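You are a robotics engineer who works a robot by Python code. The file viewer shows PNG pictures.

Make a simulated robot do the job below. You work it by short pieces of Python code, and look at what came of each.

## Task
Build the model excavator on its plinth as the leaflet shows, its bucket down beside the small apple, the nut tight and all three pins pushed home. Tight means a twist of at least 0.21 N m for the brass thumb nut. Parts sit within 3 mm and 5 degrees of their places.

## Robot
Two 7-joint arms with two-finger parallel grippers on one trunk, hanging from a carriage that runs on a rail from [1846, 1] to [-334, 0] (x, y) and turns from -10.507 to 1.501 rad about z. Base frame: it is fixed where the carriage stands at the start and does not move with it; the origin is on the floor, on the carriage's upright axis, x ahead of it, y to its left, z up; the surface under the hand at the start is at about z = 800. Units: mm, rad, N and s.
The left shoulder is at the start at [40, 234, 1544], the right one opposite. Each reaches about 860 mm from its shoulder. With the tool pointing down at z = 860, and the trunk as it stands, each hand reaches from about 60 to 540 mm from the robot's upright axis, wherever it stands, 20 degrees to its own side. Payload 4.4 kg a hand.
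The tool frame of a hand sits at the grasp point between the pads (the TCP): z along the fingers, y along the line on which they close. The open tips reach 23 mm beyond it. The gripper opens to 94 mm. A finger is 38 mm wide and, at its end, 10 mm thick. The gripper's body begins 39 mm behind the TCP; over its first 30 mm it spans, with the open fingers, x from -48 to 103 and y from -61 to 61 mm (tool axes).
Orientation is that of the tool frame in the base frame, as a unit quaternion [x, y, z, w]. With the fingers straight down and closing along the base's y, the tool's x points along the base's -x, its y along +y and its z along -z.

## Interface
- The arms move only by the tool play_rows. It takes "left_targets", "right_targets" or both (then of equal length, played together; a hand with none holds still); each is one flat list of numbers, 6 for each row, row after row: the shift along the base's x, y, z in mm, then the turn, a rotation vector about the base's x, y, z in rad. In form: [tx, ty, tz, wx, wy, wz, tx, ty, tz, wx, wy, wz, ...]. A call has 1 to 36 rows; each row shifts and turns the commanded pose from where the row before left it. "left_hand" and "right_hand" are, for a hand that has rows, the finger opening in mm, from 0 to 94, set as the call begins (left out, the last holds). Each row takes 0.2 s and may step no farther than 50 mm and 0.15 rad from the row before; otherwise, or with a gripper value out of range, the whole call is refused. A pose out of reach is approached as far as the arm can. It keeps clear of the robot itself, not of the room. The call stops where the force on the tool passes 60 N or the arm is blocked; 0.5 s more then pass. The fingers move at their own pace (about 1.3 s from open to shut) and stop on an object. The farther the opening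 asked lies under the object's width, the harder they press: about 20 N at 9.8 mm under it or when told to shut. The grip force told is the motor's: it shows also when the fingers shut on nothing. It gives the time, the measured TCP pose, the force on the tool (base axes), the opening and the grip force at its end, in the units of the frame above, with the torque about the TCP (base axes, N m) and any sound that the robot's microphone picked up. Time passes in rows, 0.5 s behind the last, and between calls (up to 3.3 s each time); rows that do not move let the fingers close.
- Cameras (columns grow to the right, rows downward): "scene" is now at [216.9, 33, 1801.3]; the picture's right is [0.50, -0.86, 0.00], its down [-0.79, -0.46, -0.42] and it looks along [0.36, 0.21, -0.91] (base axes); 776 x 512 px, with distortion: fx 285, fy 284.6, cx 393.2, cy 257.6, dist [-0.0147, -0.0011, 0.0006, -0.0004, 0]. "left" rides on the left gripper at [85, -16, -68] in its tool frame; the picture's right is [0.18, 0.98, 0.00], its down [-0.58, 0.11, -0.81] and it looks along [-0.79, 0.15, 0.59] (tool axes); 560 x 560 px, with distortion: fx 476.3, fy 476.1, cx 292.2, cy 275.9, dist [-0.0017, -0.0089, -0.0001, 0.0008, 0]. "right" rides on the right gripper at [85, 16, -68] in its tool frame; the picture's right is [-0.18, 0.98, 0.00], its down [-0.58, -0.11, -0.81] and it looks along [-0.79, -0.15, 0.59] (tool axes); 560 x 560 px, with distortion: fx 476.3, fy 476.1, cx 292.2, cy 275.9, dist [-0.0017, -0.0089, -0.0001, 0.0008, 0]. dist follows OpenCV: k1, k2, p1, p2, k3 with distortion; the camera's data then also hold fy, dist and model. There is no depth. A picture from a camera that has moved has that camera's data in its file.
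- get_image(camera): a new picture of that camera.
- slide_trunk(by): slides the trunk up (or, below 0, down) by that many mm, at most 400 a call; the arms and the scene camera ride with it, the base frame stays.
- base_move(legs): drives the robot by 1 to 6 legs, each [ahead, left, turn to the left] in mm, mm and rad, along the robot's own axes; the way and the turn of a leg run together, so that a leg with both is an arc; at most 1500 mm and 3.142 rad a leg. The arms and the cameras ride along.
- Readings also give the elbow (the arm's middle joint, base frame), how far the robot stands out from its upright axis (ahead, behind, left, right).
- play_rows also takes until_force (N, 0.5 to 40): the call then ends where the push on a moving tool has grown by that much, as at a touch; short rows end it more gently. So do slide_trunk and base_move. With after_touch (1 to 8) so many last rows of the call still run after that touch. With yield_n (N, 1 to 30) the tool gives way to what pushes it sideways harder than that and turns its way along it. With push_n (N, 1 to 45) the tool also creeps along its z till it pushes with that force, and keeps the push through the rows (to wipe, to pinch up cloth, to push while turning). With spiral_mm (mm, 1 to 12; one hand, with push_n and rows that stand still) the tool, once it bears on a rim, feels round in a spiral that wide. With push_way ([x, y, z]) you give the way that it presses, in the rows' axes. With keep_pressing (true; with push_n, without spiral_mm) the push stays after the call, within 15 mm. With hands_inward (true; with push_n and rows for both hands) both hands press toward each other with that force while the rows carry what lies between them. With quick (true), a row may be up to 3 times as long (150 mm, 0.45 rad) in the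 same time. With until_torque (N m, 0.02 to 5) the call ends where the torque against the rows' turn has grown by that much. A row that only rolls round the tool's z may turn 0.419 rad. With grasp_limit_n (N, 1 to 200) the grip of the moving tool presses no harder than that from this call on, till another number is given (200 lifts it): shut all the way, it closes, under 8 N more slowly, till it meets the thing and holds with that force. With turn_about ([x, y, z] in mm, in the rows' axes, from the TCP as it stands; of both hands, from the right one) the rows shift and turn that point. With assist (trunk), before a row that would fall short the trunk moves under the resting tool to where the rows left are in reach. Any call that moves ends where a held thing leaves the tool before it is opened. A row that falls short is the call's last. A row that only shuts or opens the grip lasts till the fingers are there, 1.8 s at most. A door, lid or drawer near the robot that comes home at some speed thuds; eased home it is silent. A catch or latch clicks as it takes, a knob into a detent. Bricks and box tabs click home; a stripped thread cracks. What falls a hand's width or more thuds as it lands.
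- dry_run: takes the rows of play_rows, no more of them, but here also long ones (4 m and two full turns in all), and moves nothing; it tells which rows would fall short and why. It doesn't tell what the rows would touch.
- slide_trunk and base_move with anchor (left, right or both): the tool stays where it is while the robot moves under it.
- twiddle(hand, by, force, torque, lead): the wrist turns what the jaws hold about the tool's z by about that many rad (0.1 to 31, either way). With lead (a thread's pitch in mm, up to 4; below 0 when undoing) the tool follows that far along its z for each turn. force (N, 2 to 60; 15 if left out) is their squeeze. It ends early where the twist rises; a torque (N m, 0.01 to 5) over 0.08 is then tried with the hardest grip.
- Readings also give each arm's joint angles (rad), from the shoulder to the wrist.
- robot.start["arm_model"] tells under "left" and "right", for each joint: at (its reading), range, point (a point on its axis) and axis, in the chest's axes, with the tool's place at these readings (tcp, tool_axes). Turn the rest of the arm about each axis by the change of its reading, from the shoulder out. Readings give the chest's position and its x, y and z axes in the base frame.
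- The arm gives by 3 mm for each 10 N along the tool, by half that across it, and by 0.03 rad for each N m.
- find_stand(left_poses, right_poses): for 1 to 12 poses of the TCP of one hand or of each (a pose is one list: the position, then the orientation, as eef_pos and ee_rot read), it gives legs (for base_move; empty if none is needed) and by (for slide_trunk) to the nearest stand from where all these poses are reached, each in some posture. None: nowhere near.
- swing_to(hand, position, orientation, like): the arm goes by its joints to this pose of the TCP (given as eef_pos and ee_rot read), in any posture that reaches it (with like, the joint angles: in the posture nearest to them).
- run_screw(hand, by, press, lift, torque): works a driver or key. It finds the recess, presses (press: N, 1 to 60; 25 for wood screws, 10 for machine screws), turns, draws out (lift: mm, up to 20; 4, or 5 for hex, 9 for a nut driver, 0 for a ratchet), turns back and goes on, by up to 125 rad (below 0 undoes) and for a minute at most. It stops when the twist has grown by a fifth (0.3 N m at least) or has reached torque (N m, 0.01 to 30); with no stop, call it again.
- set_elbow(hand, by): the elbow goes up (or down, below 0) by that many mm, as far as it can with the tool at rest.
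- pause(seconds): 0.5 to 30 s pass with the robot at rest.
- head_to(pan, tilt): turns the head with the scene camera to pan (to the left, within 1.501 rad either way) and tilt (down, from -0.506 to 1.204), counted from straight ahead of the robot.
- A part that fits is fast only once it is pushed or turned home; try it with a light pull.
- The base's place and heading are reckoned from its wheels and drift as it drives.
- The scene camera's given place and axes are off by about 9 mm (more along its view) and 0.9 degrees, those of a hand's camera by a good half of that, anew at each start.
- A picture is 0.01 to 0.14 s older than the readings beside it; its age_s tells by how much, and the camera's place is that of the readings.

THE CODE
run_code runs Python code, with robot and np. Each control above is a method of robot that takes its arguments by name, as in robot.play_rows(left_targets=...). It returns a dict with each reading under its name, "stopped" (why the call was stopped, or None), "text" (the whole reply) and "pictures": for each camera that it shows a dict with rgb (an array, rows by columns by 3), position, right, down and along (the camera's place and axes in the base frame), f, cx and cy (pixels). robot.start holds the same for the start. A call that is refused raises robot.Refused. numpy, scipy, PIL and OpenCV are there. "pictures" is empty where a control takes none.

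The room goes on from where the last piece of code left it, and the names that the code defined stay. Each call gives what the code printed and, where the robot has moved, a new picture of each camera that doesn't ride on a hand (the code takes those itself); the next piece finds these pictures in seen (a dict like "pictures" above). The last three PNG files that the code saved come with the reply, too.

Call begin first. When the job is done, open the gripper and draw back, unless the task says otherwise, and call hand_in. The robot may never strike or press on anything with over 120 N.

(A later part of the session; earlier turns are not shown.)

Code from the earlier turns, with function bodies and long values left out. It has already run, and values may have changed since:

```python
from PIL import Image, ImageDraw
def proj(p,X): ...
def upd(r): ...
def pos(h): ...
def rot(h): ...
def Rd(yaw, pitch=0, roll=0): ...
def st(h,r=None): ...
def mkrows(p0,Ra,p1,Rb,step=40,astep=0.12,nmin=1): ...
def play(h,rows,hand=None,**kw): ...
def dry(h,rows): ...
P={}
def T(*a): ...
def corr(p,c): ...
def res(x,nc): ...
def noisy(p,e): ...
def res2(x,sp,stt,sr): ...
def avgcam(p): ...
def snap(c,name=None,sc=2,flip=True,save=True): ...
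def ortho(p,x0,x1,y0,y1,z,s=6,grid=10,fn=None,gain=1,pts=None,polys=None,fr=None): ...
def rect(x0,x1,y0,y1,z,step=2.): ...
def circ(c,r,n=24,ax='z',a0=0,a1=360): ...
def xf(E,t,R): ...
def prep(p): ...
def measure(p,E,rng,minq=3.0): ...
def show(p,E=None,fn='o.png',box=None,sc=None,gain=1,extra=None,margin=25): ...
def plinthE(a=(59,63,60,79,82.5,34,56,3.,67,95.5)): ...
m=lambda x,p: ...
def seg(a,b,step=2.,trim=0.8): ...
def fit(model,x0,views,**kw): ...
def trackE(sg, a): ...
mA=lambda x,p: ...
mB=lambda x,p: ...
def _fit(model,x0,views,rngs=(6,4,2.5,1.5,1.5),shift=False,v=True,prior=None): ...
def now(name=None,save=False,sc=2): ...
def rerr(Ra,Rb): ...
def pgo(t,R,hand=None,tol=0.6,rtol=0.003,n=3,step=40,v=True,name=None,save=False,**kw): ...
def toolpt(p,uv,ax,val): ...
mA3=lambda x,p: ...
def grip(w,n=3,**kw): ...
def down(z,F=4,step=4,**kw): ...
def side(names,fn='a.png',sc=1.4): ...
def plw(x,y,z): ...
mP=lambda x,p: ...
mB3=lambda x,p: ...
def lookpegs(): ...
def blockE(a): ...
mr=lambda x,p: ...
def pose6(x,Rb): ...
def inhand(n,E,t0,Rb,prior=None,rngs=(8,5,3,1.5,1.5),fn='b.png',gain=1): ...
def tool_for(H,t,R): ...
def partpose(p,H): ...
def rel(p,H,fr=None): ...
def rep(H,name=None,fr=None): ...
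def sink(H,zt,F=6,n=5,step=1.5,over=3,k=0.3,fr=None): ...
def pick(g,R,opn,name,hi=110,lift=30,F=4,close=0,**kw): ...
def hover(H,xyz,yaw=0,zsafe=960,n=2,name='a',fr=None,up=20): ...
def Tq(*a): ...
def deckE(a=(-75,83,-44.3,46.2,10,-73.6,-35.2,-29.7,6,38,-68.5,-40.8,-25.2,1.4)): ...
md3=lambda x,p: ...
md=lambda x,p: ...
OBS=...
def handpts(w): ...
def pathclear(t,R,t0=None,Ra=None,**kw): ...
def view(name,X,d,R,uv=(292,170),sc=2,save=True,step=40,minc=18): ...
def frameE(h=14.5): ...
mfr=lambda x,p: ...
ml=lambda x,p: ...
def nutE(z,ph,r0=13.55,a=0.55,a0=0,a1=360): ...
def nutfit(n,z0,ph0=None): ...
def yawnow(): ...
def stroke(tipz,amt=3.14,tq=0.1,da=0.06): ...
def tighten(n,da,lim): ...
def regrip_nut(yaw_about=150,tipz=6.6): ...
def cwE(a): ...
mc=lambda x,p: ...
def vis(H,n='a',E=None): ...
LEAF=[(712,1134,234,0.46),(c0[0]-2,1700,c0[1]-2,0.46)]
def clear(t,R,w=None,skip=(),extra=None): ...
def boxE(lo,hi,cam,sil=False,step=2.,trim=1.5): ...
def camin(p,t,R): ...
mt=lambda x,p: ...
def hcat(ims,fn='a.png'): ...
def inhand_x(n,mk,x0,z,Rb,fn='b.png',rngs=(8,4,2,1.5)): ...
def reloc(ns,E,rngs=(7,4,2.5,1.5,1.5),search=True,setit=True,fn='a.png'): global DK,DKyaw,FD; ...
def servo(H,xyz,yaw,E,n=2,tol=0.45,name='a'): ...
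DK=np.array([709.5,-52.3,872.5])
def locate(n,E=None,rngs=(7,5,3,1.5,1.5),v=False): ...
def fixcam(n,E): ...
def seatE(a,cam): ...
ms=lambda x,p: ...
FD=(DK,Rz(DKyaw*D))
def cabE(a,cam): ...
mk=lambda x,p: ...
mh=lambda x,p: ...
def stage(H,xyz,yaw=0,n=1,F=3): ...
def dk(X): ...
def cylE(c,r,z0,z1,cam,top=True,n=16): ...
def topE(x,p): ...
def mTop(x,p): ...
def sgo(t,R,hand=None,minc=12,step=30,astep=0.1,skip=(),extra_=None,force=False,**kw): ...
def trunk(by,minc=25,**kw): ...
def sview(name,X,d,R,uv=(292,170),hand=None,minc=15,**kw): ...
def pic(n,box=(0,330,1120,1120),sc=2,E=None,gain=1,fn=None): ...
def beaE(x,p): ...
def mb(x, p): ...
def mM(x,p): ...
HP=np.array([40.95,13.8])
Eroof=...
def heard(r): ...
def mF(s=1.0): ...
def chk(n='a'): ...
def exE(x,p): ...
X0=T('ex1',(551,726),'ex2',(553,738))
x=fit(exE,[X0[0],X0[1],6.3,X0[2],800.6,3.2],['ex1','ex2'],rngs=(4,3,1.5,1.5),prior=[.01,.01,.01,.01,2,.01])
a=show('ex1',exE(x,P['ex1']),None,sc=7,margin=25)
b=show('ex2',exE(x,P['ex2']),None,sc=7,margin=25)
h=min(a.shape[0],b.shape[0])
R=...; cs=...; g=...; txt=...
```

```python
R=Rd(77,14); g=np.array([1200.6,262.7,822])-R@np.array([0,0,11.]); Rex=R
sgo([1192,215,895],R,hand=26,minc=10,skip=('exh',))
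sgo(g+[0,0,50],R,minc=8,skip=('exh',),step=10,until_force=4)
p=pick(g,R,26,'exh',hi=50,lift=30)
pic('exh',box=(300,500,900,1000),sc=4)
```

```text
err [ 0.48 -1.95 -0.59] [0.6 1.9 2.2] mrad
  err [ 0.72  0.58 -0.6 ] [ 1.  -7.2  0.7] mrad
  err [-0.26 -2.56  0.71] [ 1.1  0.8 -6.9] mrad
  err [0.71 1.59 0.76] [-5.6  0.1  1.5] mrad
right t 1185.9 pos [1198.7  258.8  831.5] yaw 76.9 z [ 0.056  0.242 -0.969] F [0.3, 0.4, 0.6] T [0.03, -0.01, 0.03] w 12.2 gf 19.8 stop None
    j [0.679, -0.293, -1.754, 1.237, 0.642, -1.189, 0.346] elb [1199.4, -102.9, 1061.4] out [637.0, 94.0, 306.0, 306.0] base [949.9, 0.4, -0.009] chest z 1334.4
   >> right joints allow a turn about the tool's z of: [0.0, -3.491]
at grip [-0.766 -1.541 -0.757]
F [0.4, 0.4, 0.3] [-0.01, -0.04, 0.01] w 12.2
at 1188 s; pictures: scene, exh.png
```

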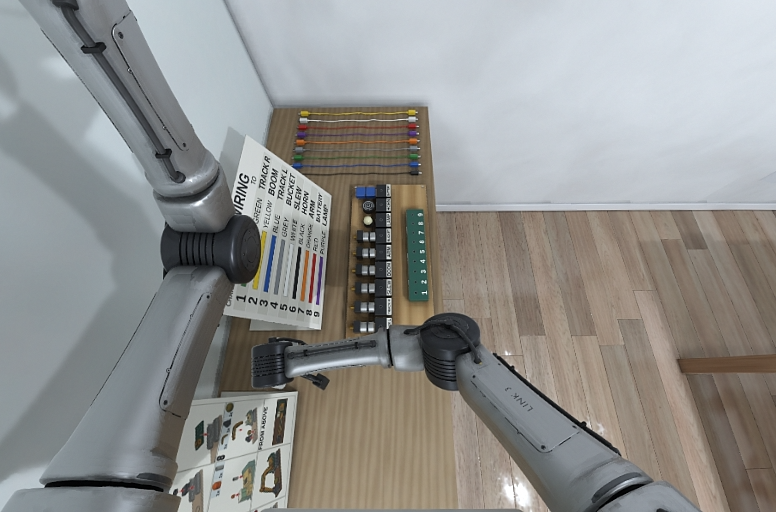

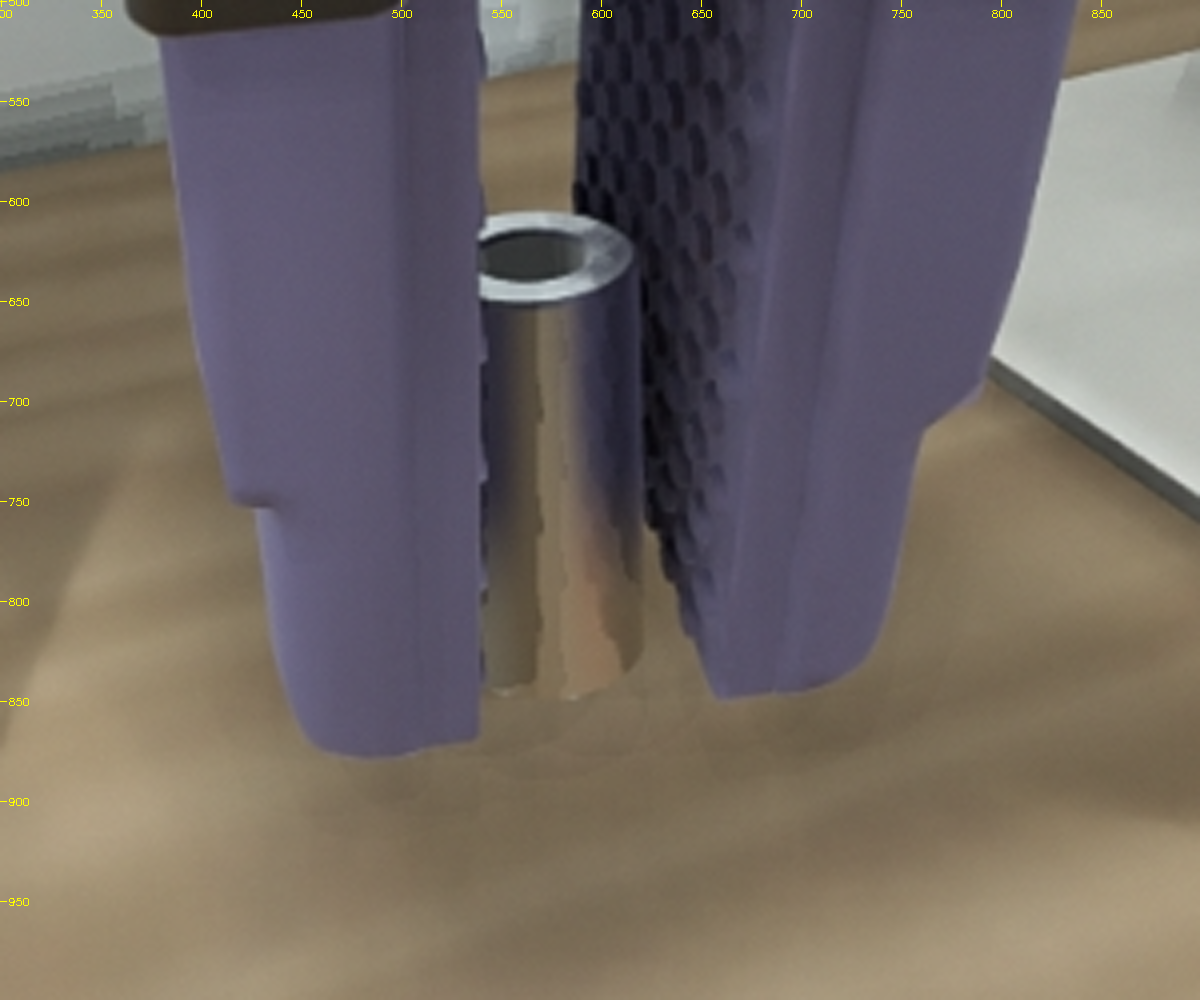

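```python
OBS.pop('exh')
sgo([1192,215,885],Rex,minc=8,step=10,until_force=5)
sgo([1170,90,925],Rd(60,14))
trunk(110)
sgo([1120,20,1025],Rd(20,14))
r=upd(robot.base_move(legs=[[-350,0,0]])); st('right',r)
sgo([740,-30,1010],Rd(0,14))
p=now('exh2'); pic('exh2',box=(0,330,1120,1120),E=xf(Eroof,*FD))
```

```text
right t 1194.2 pos [1168.2   88.  1034. ] yaw 60.2 z [ 0.123  0.211 -0.97 ] F [0.4, 0.1, 0.2] T [-0.01, 0.02, 0.01] w 12.2 gf 19.7 stop None
    j [0.714, 0.145, -1.698, 2.051, 0.522, -1.581, 0.801] elb [1226.0, -259.8, 1157.7] out [637.0, 94.0, 306.0, 326.0] base [949.9, 0.4, -0.009] chest z 1443.4
right t 1198.7 pos [ 771.9   21.1 1024.6] yaw 19.9 z [ 0.224  0.08  -0.971] F [-0.3, 0.0, -0.9] T [0.01, -0.01, -0.01] w 12.2 gf 20.3 stop None
    j [0.45, 0.269, -1.653, 2.213, 0.201, -1.838, 1.37] elb [792.6, -303.5, 1113.5] out [637.0, 94.0, 306.0, 372.0] base [595.3, 1.2, -0.01] chest z 1445.7
at 1200 s; pictures: scene, exh2.png
```

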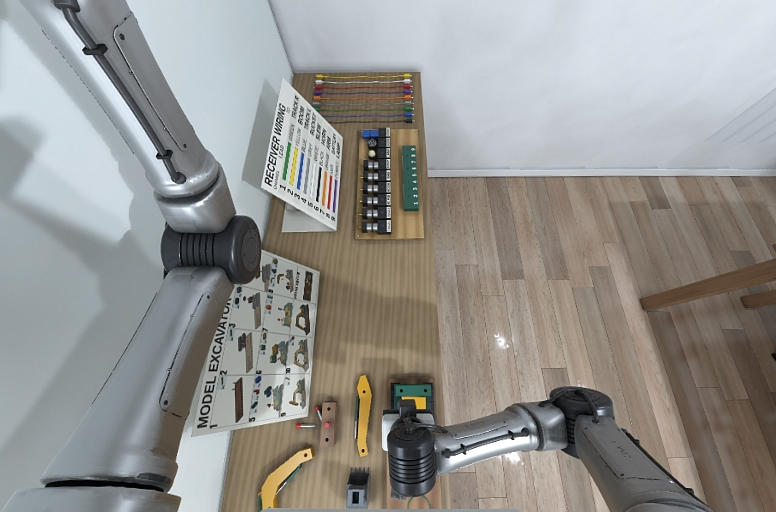

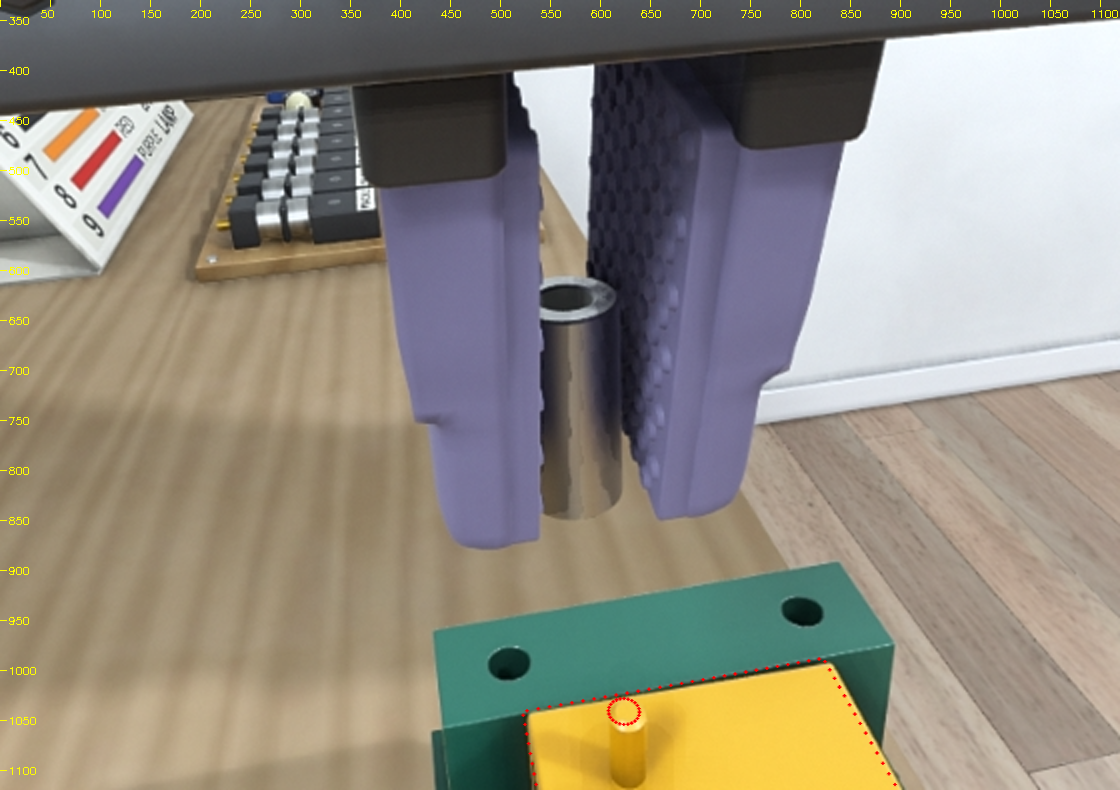

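```python
p=P['exh2']
Rb=Rd(0,14).T   # part frame (z up) in tool
def Etube():
    a=np.degrees(np.arctan2(-16,-85))
    return np.vstack([circ((0,0,27.7),6.5,30,a0=150,a1=390),circ((0,0,27.7),3.25,16,a0=130,a1=410),circ((0,0,0),6.45,12,a0=160,a1=250),cylE((0,0),6.55,2,25,(-90,-16))[33:][::2]])
t0=P['exh_g']['tR'].T@(np.array([1200.6,262.7,800.4])-P['exh_g']['tp']); print(t0)
Hex=inhand('exh2',Etube(),t0,Rb,prior=[.3,.05,.3,1,.6,5]); print(Hex[0])
p=hover(Hex,[HP[0],HP[1],67],0,zsafe=1000,fr=FD)
rep(Hex,'a',FD); pic('a',box=(100,430,1120,1120),sc=3,E=xf(Eroof,*FD),fn='b.png')
```

```text
[ 3.592 -0.433 31.609]
fit [ 4.859 -0.137 31.017  0.058 -0.004  0.003] n 41 inl 0.66 med 0.17 
[ 4.859 -0.137 31.017]
  err [ 2.37 -0.3   0.32] [-1.9  1.5  3.7] mrad
  err [ 0.   -0.08 -0.43] [-0.7  1.3 -4.4] mrad
part [40.88 13.92 67.43] rot [ 0.05 -0.07  0.25] F [0.0, -0.1, 0.6] T [0.03, -0.03, -0.02] w 12.2
at 1206 s; pictures: scene, b.png
```

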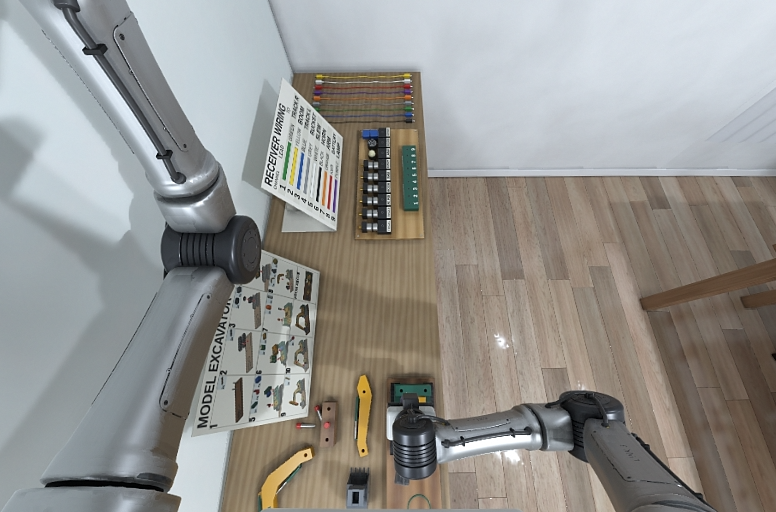

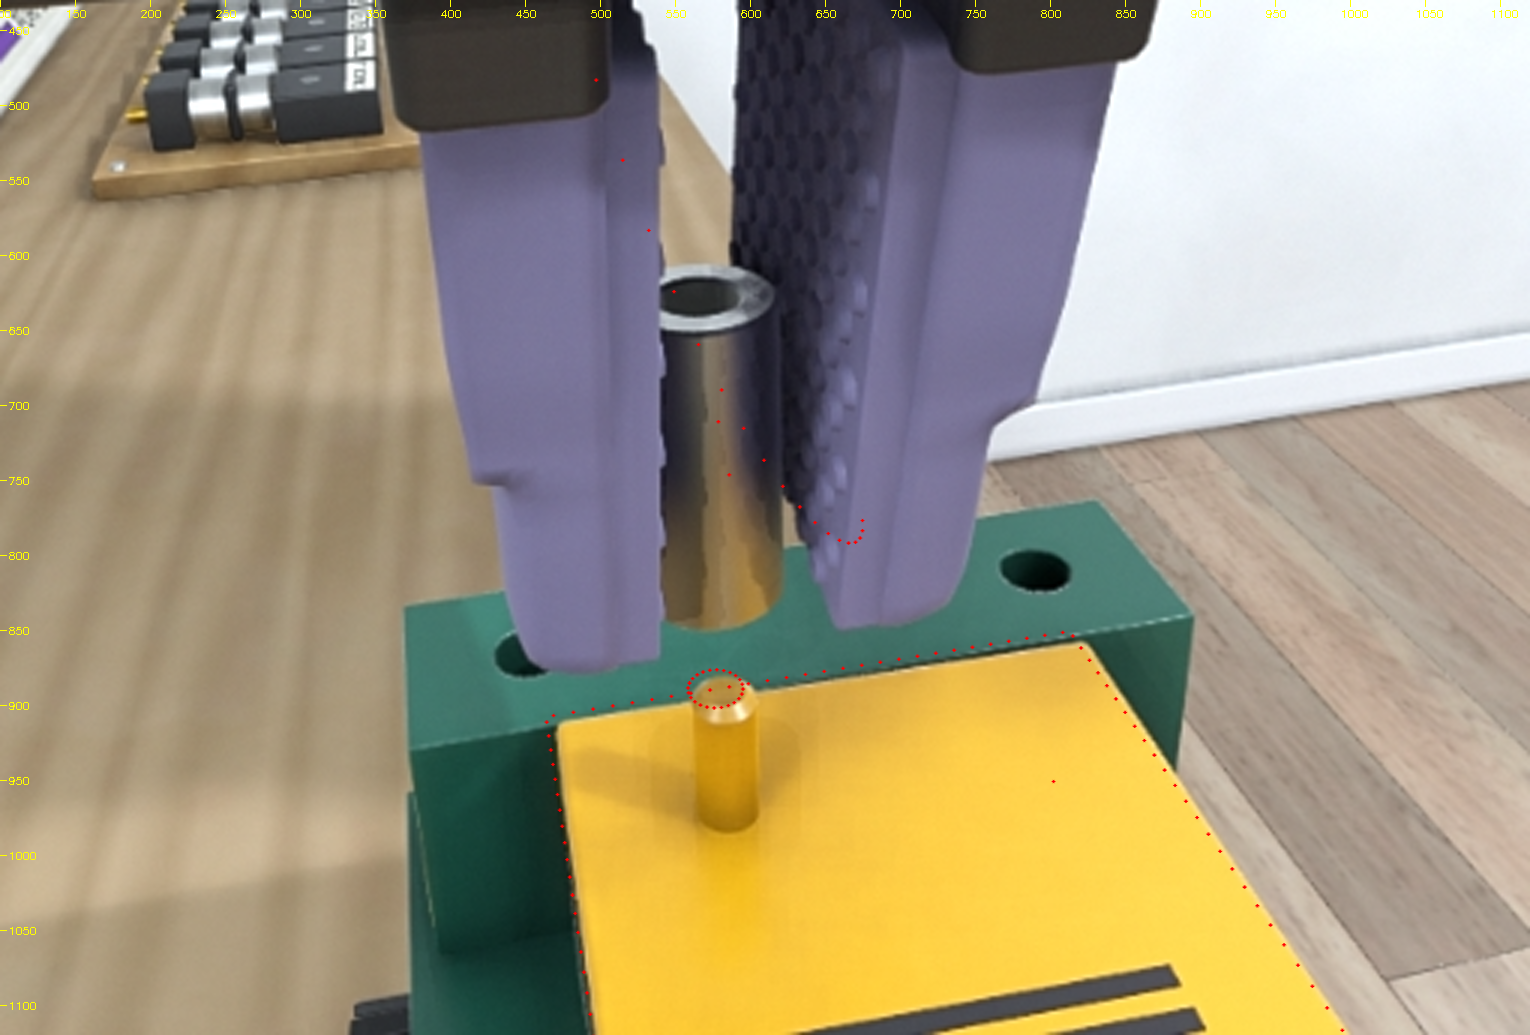

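```python
def unocc(p,E,w,margin=3):
    """drop model points hidden by the fingers (or outside the picture)"""
    o=p['tR'].T@(p['position']-p['tp']); X=(E[:,:3]-p['tp'])@p['tR']; keep=np.ones(len(E),bool)
    for s in (-1,1):
        for lo,hi in (((-19.5,w/2-0.5,0),(19.5,w/2+10.5,23)),((-19.5,w/2-0.5,-45),(19.5,w/2+15,3))):
            lo=np.array(lo,float)-0.8;hi=np.array(hi,float)+0.8
            if s<0: lo[1],hi[1]=-hi[1],-lo[1]
            d=X-o; t1=(lo-o)/d; t2=(hi-o)/d; tn=np.minimum(t1,t2).max(1); tf=np.maximum(t1,t2).min(1)
            keep&=~((tn<tf)&(tn<1))
    uv=proj(p,E[:,:3]); z=(E[:,:3]-p['position'])@p['along']
    keep&=(uv[:,0]>margin)&(uv[:,0]<559-margin)&(uv[:,1]>margin)&(559-uv[:,1]>222-uv[:,0]*0-(559-uv[:,0])*0.08)&(z>10)
    return keep
_keep={}
def masked(p,E,w,key):
    k=(id(p['rgb']),key,len(E))
    if k not in _keep: _keep[k]=unocc(p,E,w)
    return E[_keep[k]]
W={'m1':67.6,'m2':67.6,'m5':60,'exh2':12.2,'a':12.2}
def hoodE(x,cam,top=True):
    hx,hy,hr,hz,x1,y0,y1,cx0,cx1,cy0,cy1,cz,ox,oy0,oy1,orr,pz=x[:17]
    return np.vstack([cylE((hx,hy),hr,hz+1,pz-1.5,cam)[::2],circ((hx,hy,hz),hr,7,a0=np.degrees(np.arctan2(cam[1]-hy,cam[0]-hx))-60,a1=np.degrees(np.arctan2(cam[1]-hy,cam[0]-hx))+60),
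       seg((x1,y0,hz-.3),(x1,y1,hz-.3)),seg((x1,y0,hz-.3),(-15,y0,hz-.3)),seg((x1,y1,hz-.3),(10,y1,hz-.3)),
       seg((cx1,cy0,cz),(cx1,cy1,cz)),seg((cx0,cy0,cz),(cx1,cy0,cz)),seg((cx0,cy1,cz),(cx1,cy1,cz)),seg((cx0,cy0,cz),(cx0,-36,cz)),seg((cx0,cy1,cz),(cx0,36,cz)),circ((ox,oy0,cz),orr,16),circ((ox,oy1,cz),orr,16)])
def mH(x,p):
    k=[n for n in W if P[n]['rgb'] is p['rgb']][0]
    return masked(p,xf(hoodE(x,camin(p,*FD)),*FD),W[k],'h')
xh=fit(mH,[40.95,13.8,2.8,41.5,56.4,-28.4,28.4,58,83,-45,45,39.8,70.6,-30,30,4.3,55.5],['m1','m5','exh2','a'],shift=True,rngs=(6,4,2.5,1.5,1.5),prior=[.02]*16+[5])
def locH(n='a',w=12.2):
    p=P[n]; E=masked(p,xf(hoodE(xh,camin(p,*FD)),*FD),w,'h')
    d=fit(lambda x,p: E+np.r_[x,0,0,0],[0,0,0],[n],rngs=(6,4,2.5,1.5,1.5),prior=[.05,.05,.05]); return d,E+np.r_[d,0,0,0]
d,E=locH(); print('tube rel',rel(P['a'],Hex,(DK+d,FD[1]))[0],'peg',xh[:2])
tp,tR=partpose(P['a'],Hex)
show('a',E,'b.png',box=(350,560,950,1020),sc=5,extra=xf(Etube(),tp,tR))
```

```text
fit [ 41.685  13.523   2.85   40.502  56.889 -29.571  28.956  58.632  82.953 -44.429  43.723  38.463  71.367 -30.715  29.754   3.904  55.5  ] n 763 inl 0.81 med 0.27 ('shifts', [[-0.72, -0.25, -0.49], [0.28, -0.54, 0.53], [0.22, 0.31, -0.16], [0.22, 0.48, 0.12]])
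fit [-0.201 -0.495 -0.135] n 159 inl 0.75 med 0.30 
tube rel [41.073 14.416 67.56 ] peg [41.685 13.523]
at 1206 s; pictures: b.png
```

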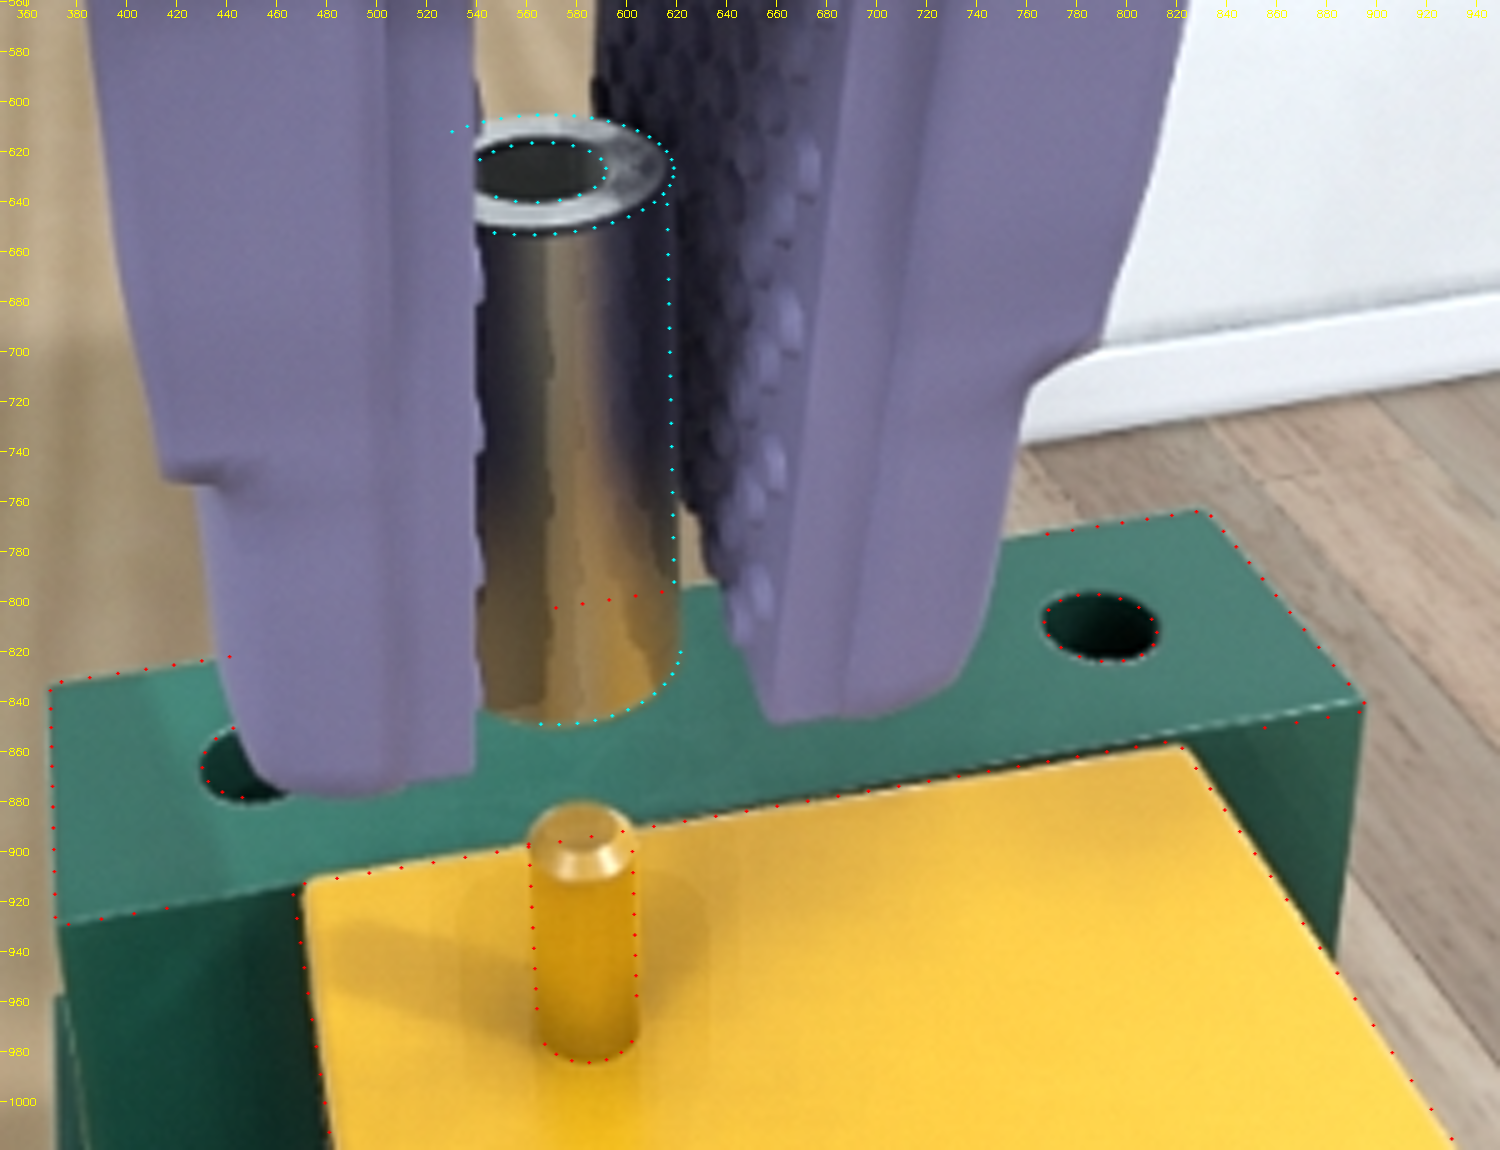

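```python
def stepx(dz,F=2.5,step=1.0):
    n=int(np.ceil(abs(dz)/step)); r=play('right',[[0,0,dz/n,0,0,0]]*n,until_force=F); heard(r)
    p=now('a'); d,E=locH(); a=rel(p,Hex,(DK+d,FD[1]))[0]; print('   tube',a.round(2)); return a,r
play('right',[[0.3,-0.9,0,0,0,0]])
a,r=stepx(-9)
e=np.array([41.4,13.55])-a[:2]; print(e)
if abs(e).max()>0.3: play('right',[[e[0],e[1],0,0,0,0]])
a,r=stepx(-8,step=0.8); mF()
pic('a',box=(350,560,950,1020),sc=5)
```

```text
ran [] F [0.8, -1.7, -0.3] T [0.0, 0.02, -0.01] pos [747.8 -39.2 962.5] w 12.2
fit [-0.708  0.001  0.834] n 128 inl 0.77 med 0.38 
   tube [41.7  13.47 57.95]
[-0.298  0.08 ]
   stop [] F [1.2, 0.7, 0.1] T [-0.02, 0.01, 0.0] pos [749.  -38.8 958.5] w 12.2
fit [-0.03  -0.434  0.522] n 122 inl 0.70 med 0.35 
   tube [42.17 14.21 54.79]
mean F [-1.5, -0.1, 1.0] [-0.02, 0.02, 0.02]
at 1213 s; pictures: scene, a.png
```

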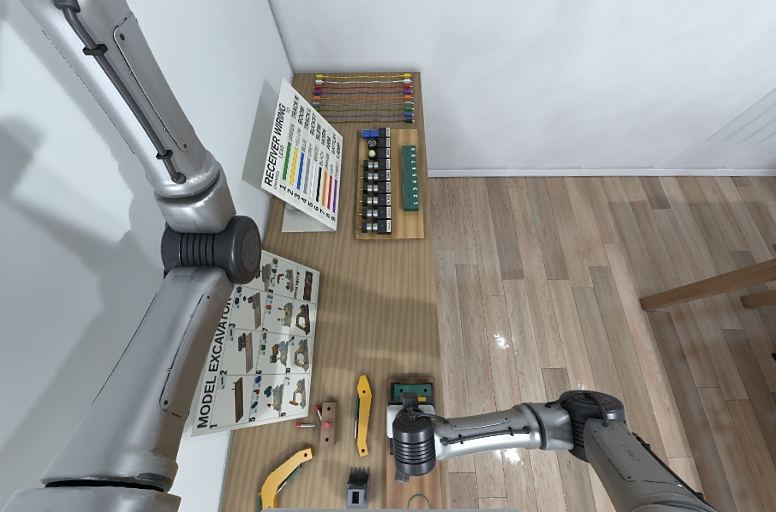

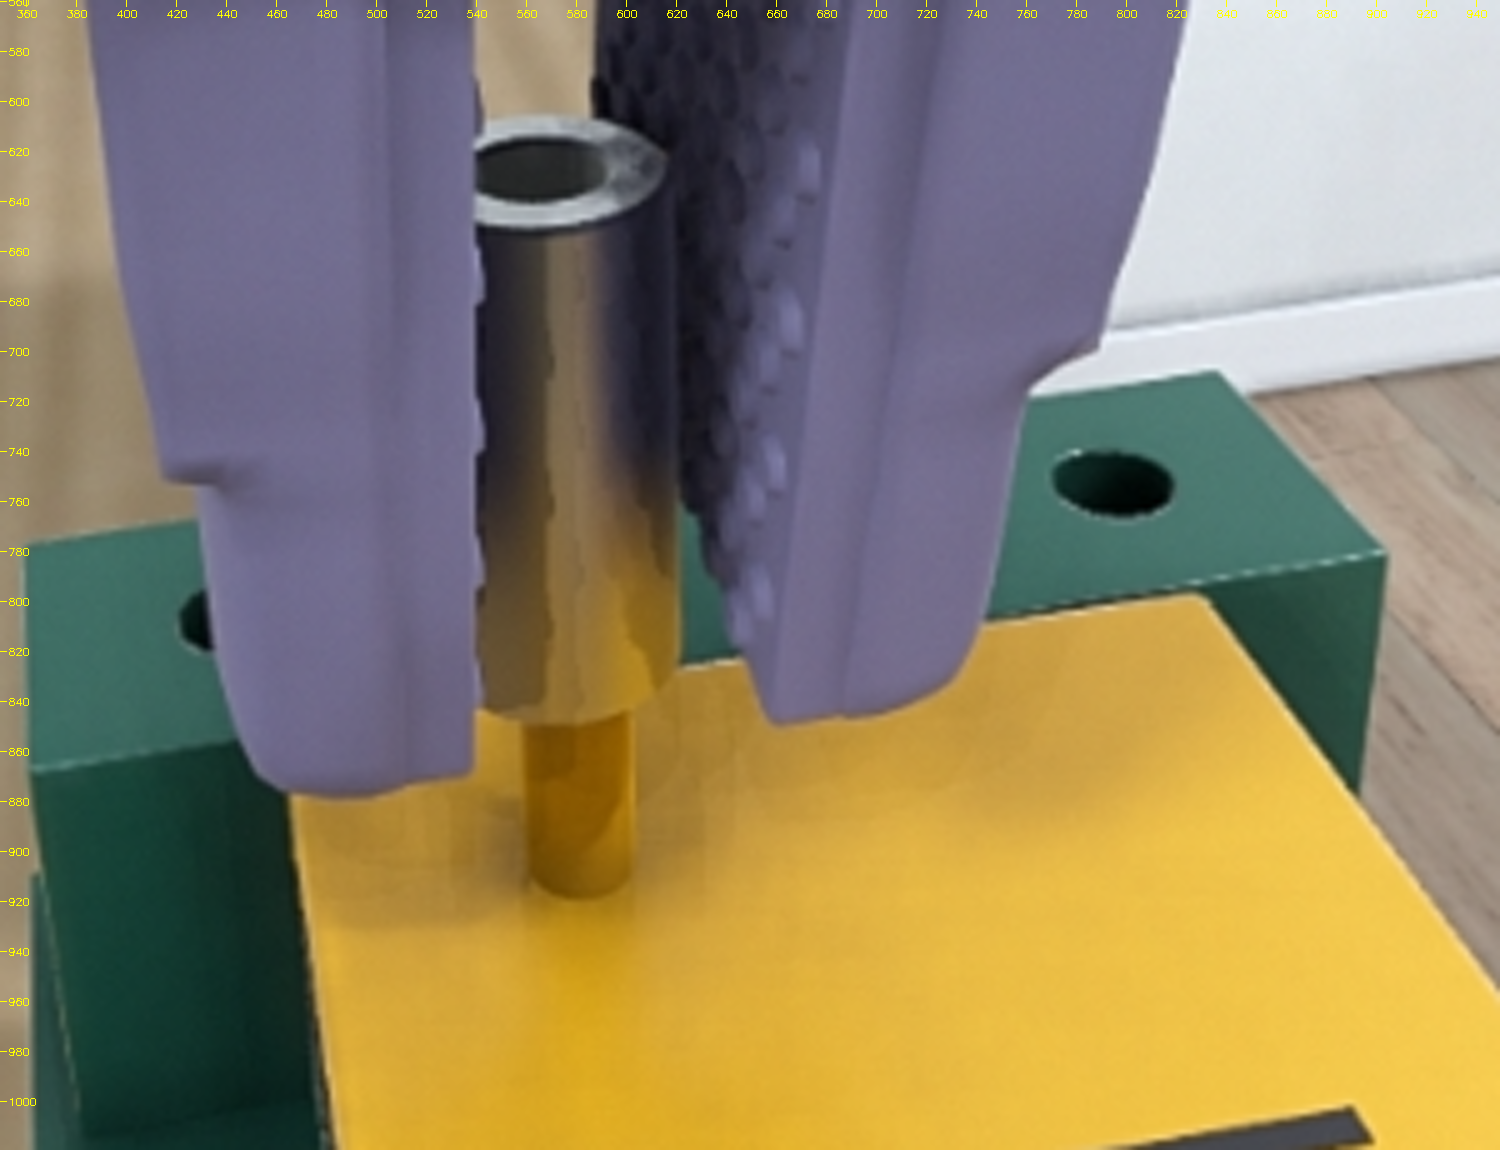

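```python
play('right',[[-0.9,-0.6,0.3,0,0,0]])
a,r=stepx(-6,step=0.7); f=mF()
```

```text
ran [] F [-1.1, -0.6, -0.1] T [0.02, 0.02, 0.0] pos [746.2 -39.2 953.5] w 12.2
fit [-1.149 -0.574  0.363] n 99 inl 0.68 med 0.27 
   tube [41.4  13.73 49.96]
mean F [-1.0, 0.0, -0.2] [-0.03, -0.02, 0.03]
at 1217 s; pictures: scene
```

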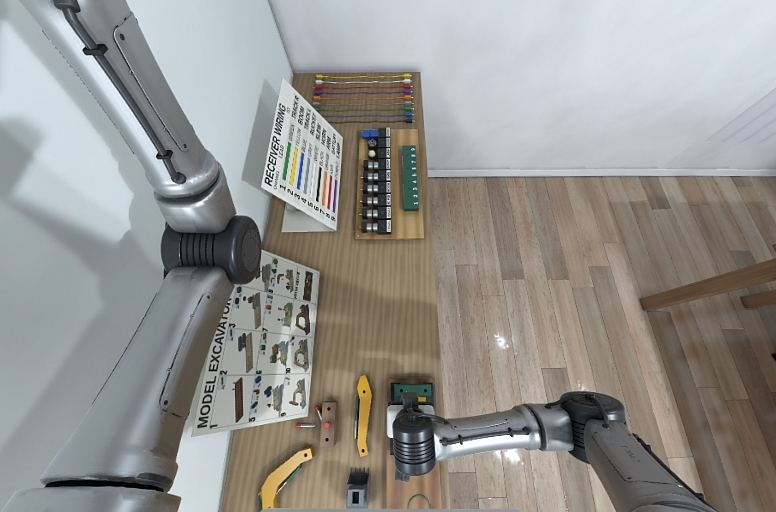

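```python
play('right',[[-0.45,0,0,0,0,0]])
a,r=stepx(-6.5,step=0.7); f=mF()
if abs(f[:2]).max()>0.6: play('right',[list(np.clip(f[:2]*0.35,-.5,.5))+[0,0,0,0]])
a,r=stepx(-5,step=0.5,F=4); f=mF()
pic('a',box=(350,560,950,1020),sc=5)
```

```text
ran [] F [2.7, -0.2, 0.6] T [-0.03, -0.07, 0.05] pos [746.8 -39.5 945.2] w 12.2
fit [-0.79  -0.109 -0.099] n 85 inl 0.65 med 0.33 
   tube [41.05 13.45 42.  ]
mean F [1.3, 0.1, 0.1] [-0.01, -0.06, -0.01]
   stop [] F [-0.4, 0.4, 0.4] T [-0.01, 0.04, 0.0] pos [747.4 -38.6 946.1] w 12.2
fit [0.02  0.461 0.349] n 89 inl 0.63 med 0.44 
   tube [41.8  13.48 41.16]
mean F [0.4, 0.7, 0.6] [-0.01, 0.01, 0.02]
at 1225 s; pictures: scene, a.png
```

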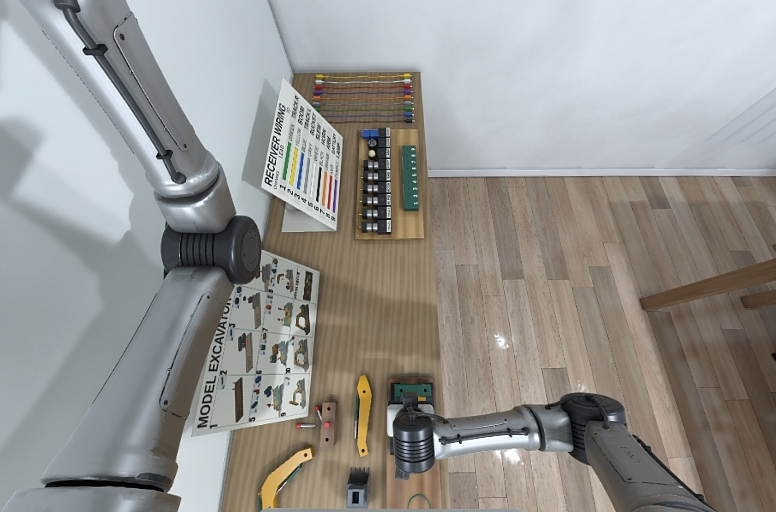

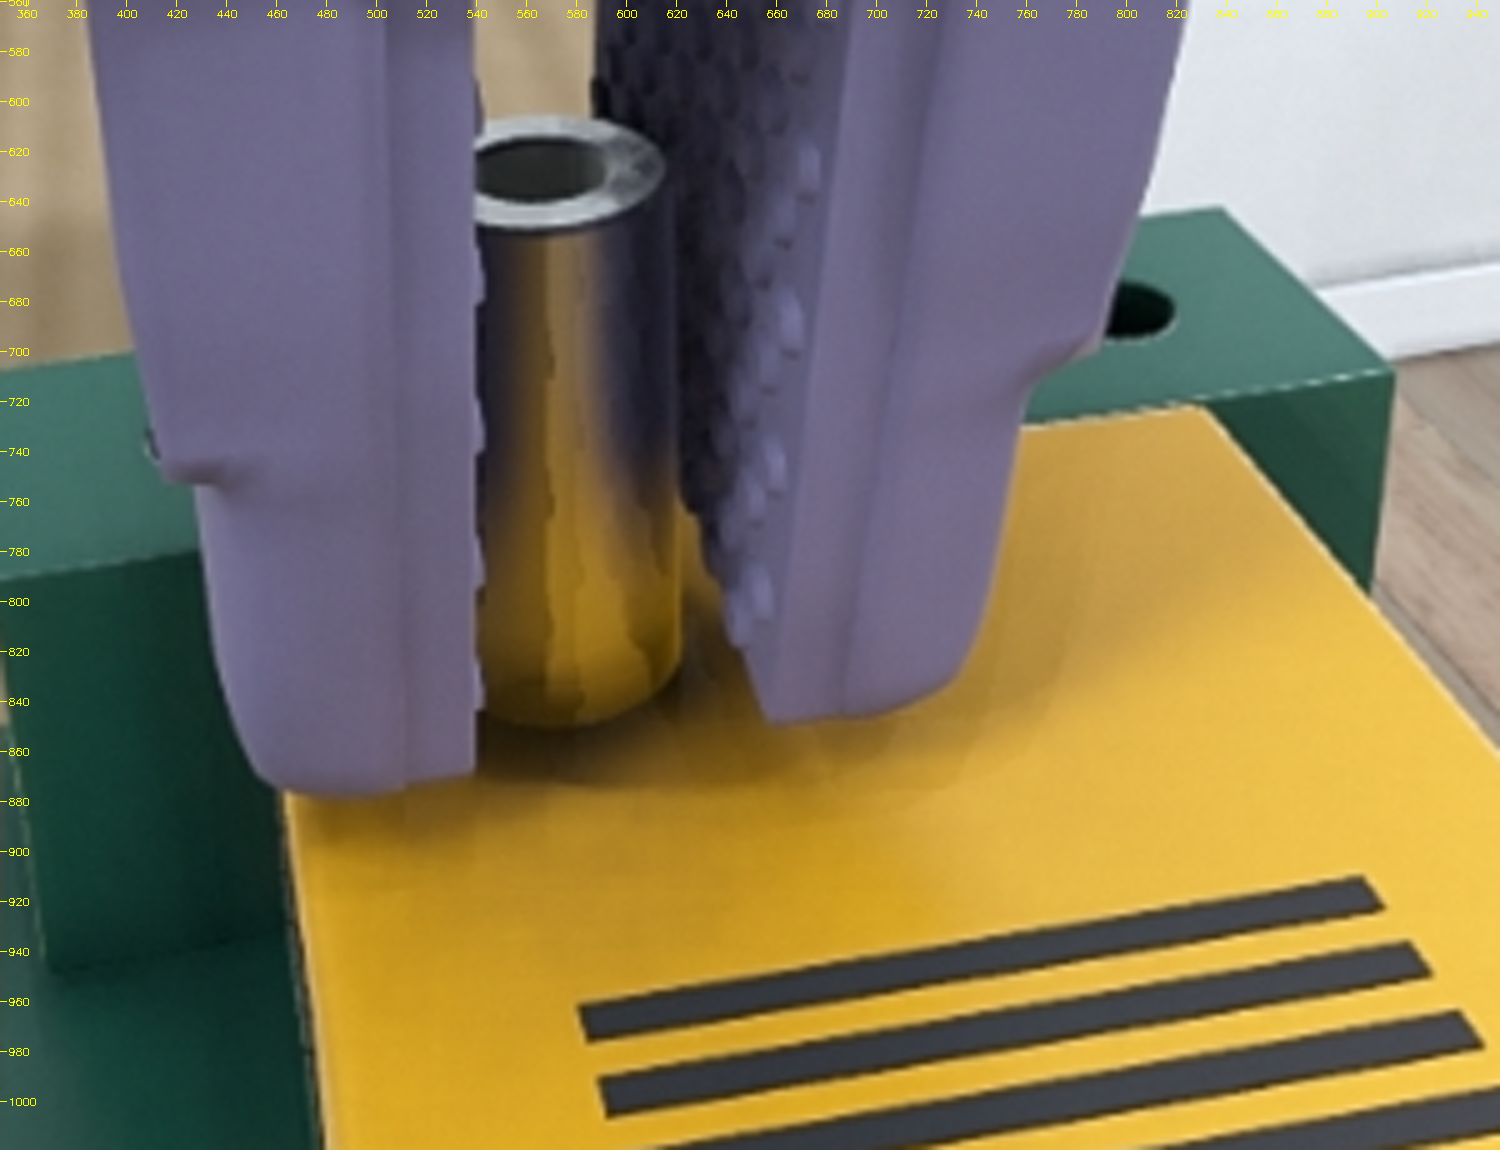

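```python
r=play('right',[[0]*6]*8,push_n=6,push_way=[0,0,-1]); heard(r)
p=now('a'); d,E=locH(); print(rel(p,Hex,(DK+d,FD[1]))[0])
```

```text
ran [] F [-0.8, -0.8, 5.6] T [-0.03, 0.0, 0.03] pos [748.2 -39.  944.8] w 12.2
fit [-0.261  0.093  0.902] n 86 inl 0.65 med 0.36 
[41.898 13.561 41.121]
at 1227 s; pictures: scene
```

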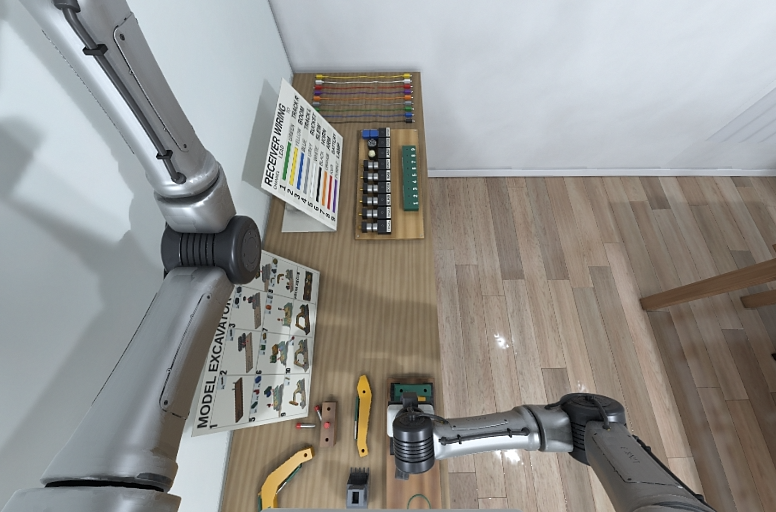

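```python
r=play('right',[[0]*6]*8,push_n=12,push_way=[0,0,-1]); heard(r)
p=now('a'); d,E=locH(); print(rel(p,Hex,(DK+d,FD[1]))[0])
r=play('right',[[0,0,1,0,0,0]]*3); heard(r)
r=play('right',[[0]*6]*5,hand=24); heard(r)
r=play('right',[[0,0,5,0,0,0]]*10,until_force=4); heard(r)
OBS['exm']=(742,758,-47,-31,943)
sgo([740,-100,1010],Rd(60,14),hand=70)
sview('m6',FD[0]+[10,10,50],215,Rd(90,30)); pic('m6',box=(0,430,1120,1120),sc=3)
```

```text
ran [] F [-1.5, -1.1, 10.7] T [-0.06, -0.1, 0.01] pos [748.2 -38.9 944.7] w 12.2
fit [-0.165  0.025  0.784] n 89 inl 0.64 med 0.41 
[41.827 13.763 41.16 ]
   ran [] F [-1.1, -2.2, 4.3] T [-0.03, -0.02, -0.01] pos [748.2 -38.8 944.7] w 12.2
   ran [] F [0.2, 0.6, -0.4] T [-0.02, -0.02, -0.01] pos [748.1 -38.8 944.9] w 24.5
   ran [] F [-0.6, 0.0, -0.3] T [-0.02, -0.01, -0.01] pos [748.3 -39.2 993.9] w 24.5
m6 [ 709.1 -135.7  977.3] (48.0, 'deck')
at 1239 s; pictures: scene, m6.png
```

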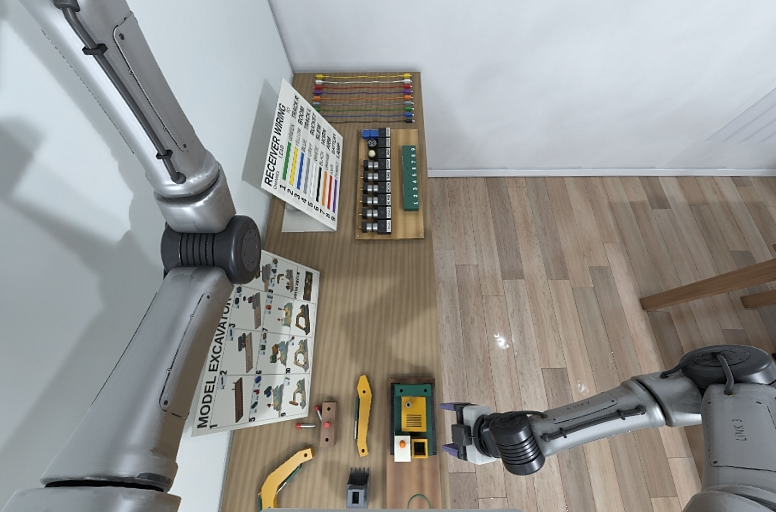

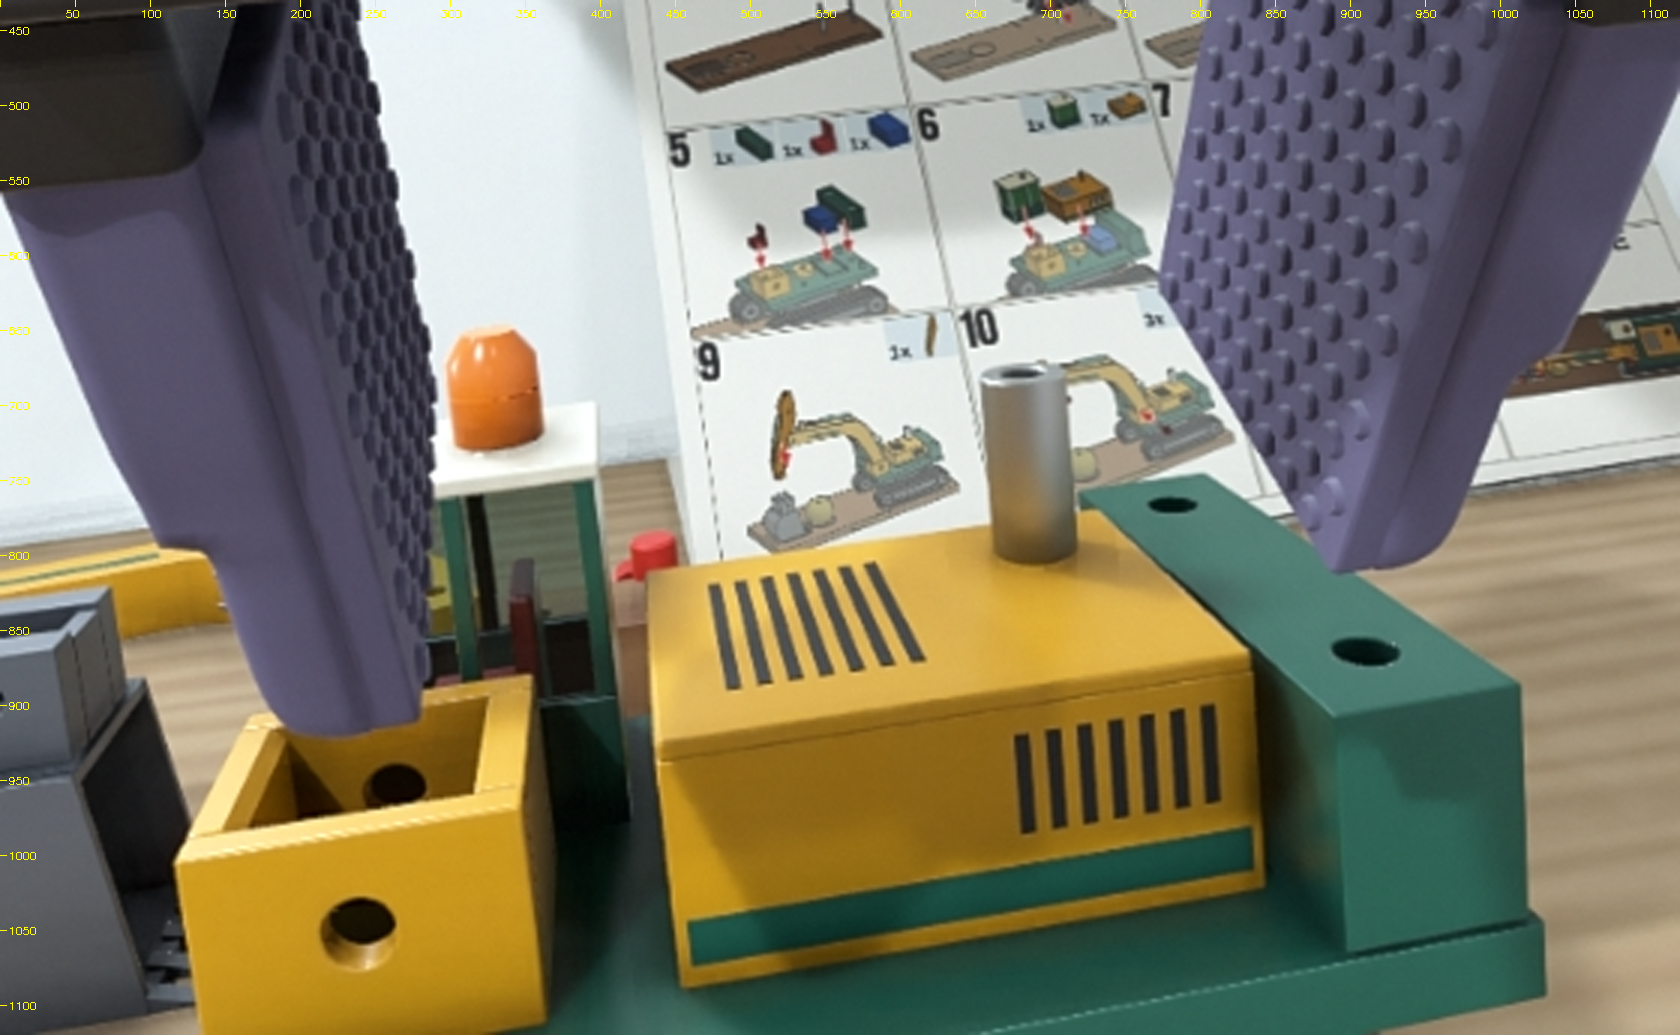

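```python
sgo([790,-110,1030],Rd(70,15))
sgo([830,-60,1060],Rd(40,0))
r=upd(robot.base_move(legs=[[-270,0,0]])); st('right',r)
sgo([560,-200,1040],Rd(60,10))
im=seen['scene']
sc_=robot.get_image(camera='scene')
sc_=sc_['pictures']['scene'] if 'pictures' in sc_ else sc_
ortho(sc_,300,900,-150,400,810,s=2,grid=50,fn='a.png')
```

```text
right t 1244.3 pos [ 558.9  -59.5 1059.7] yaw 40.0 z [-0.002 -0.001 -1.   ] F [-1.0, 0.3, -0.7] T [0.0, 0.01, 0.01] w 69.6 gf 0.1 stop None
    j [0.874, 0.469, -1.724, 2.295, 0.799, -1.648, 1.133] elb [622.6, -380.6, 1216.9] out [637.0, 94.0, 306.0, 443.0] base [324.1, 2.1, -0.018] chest z 1445.6
at 1246 s; pictures: scene, a.png
```

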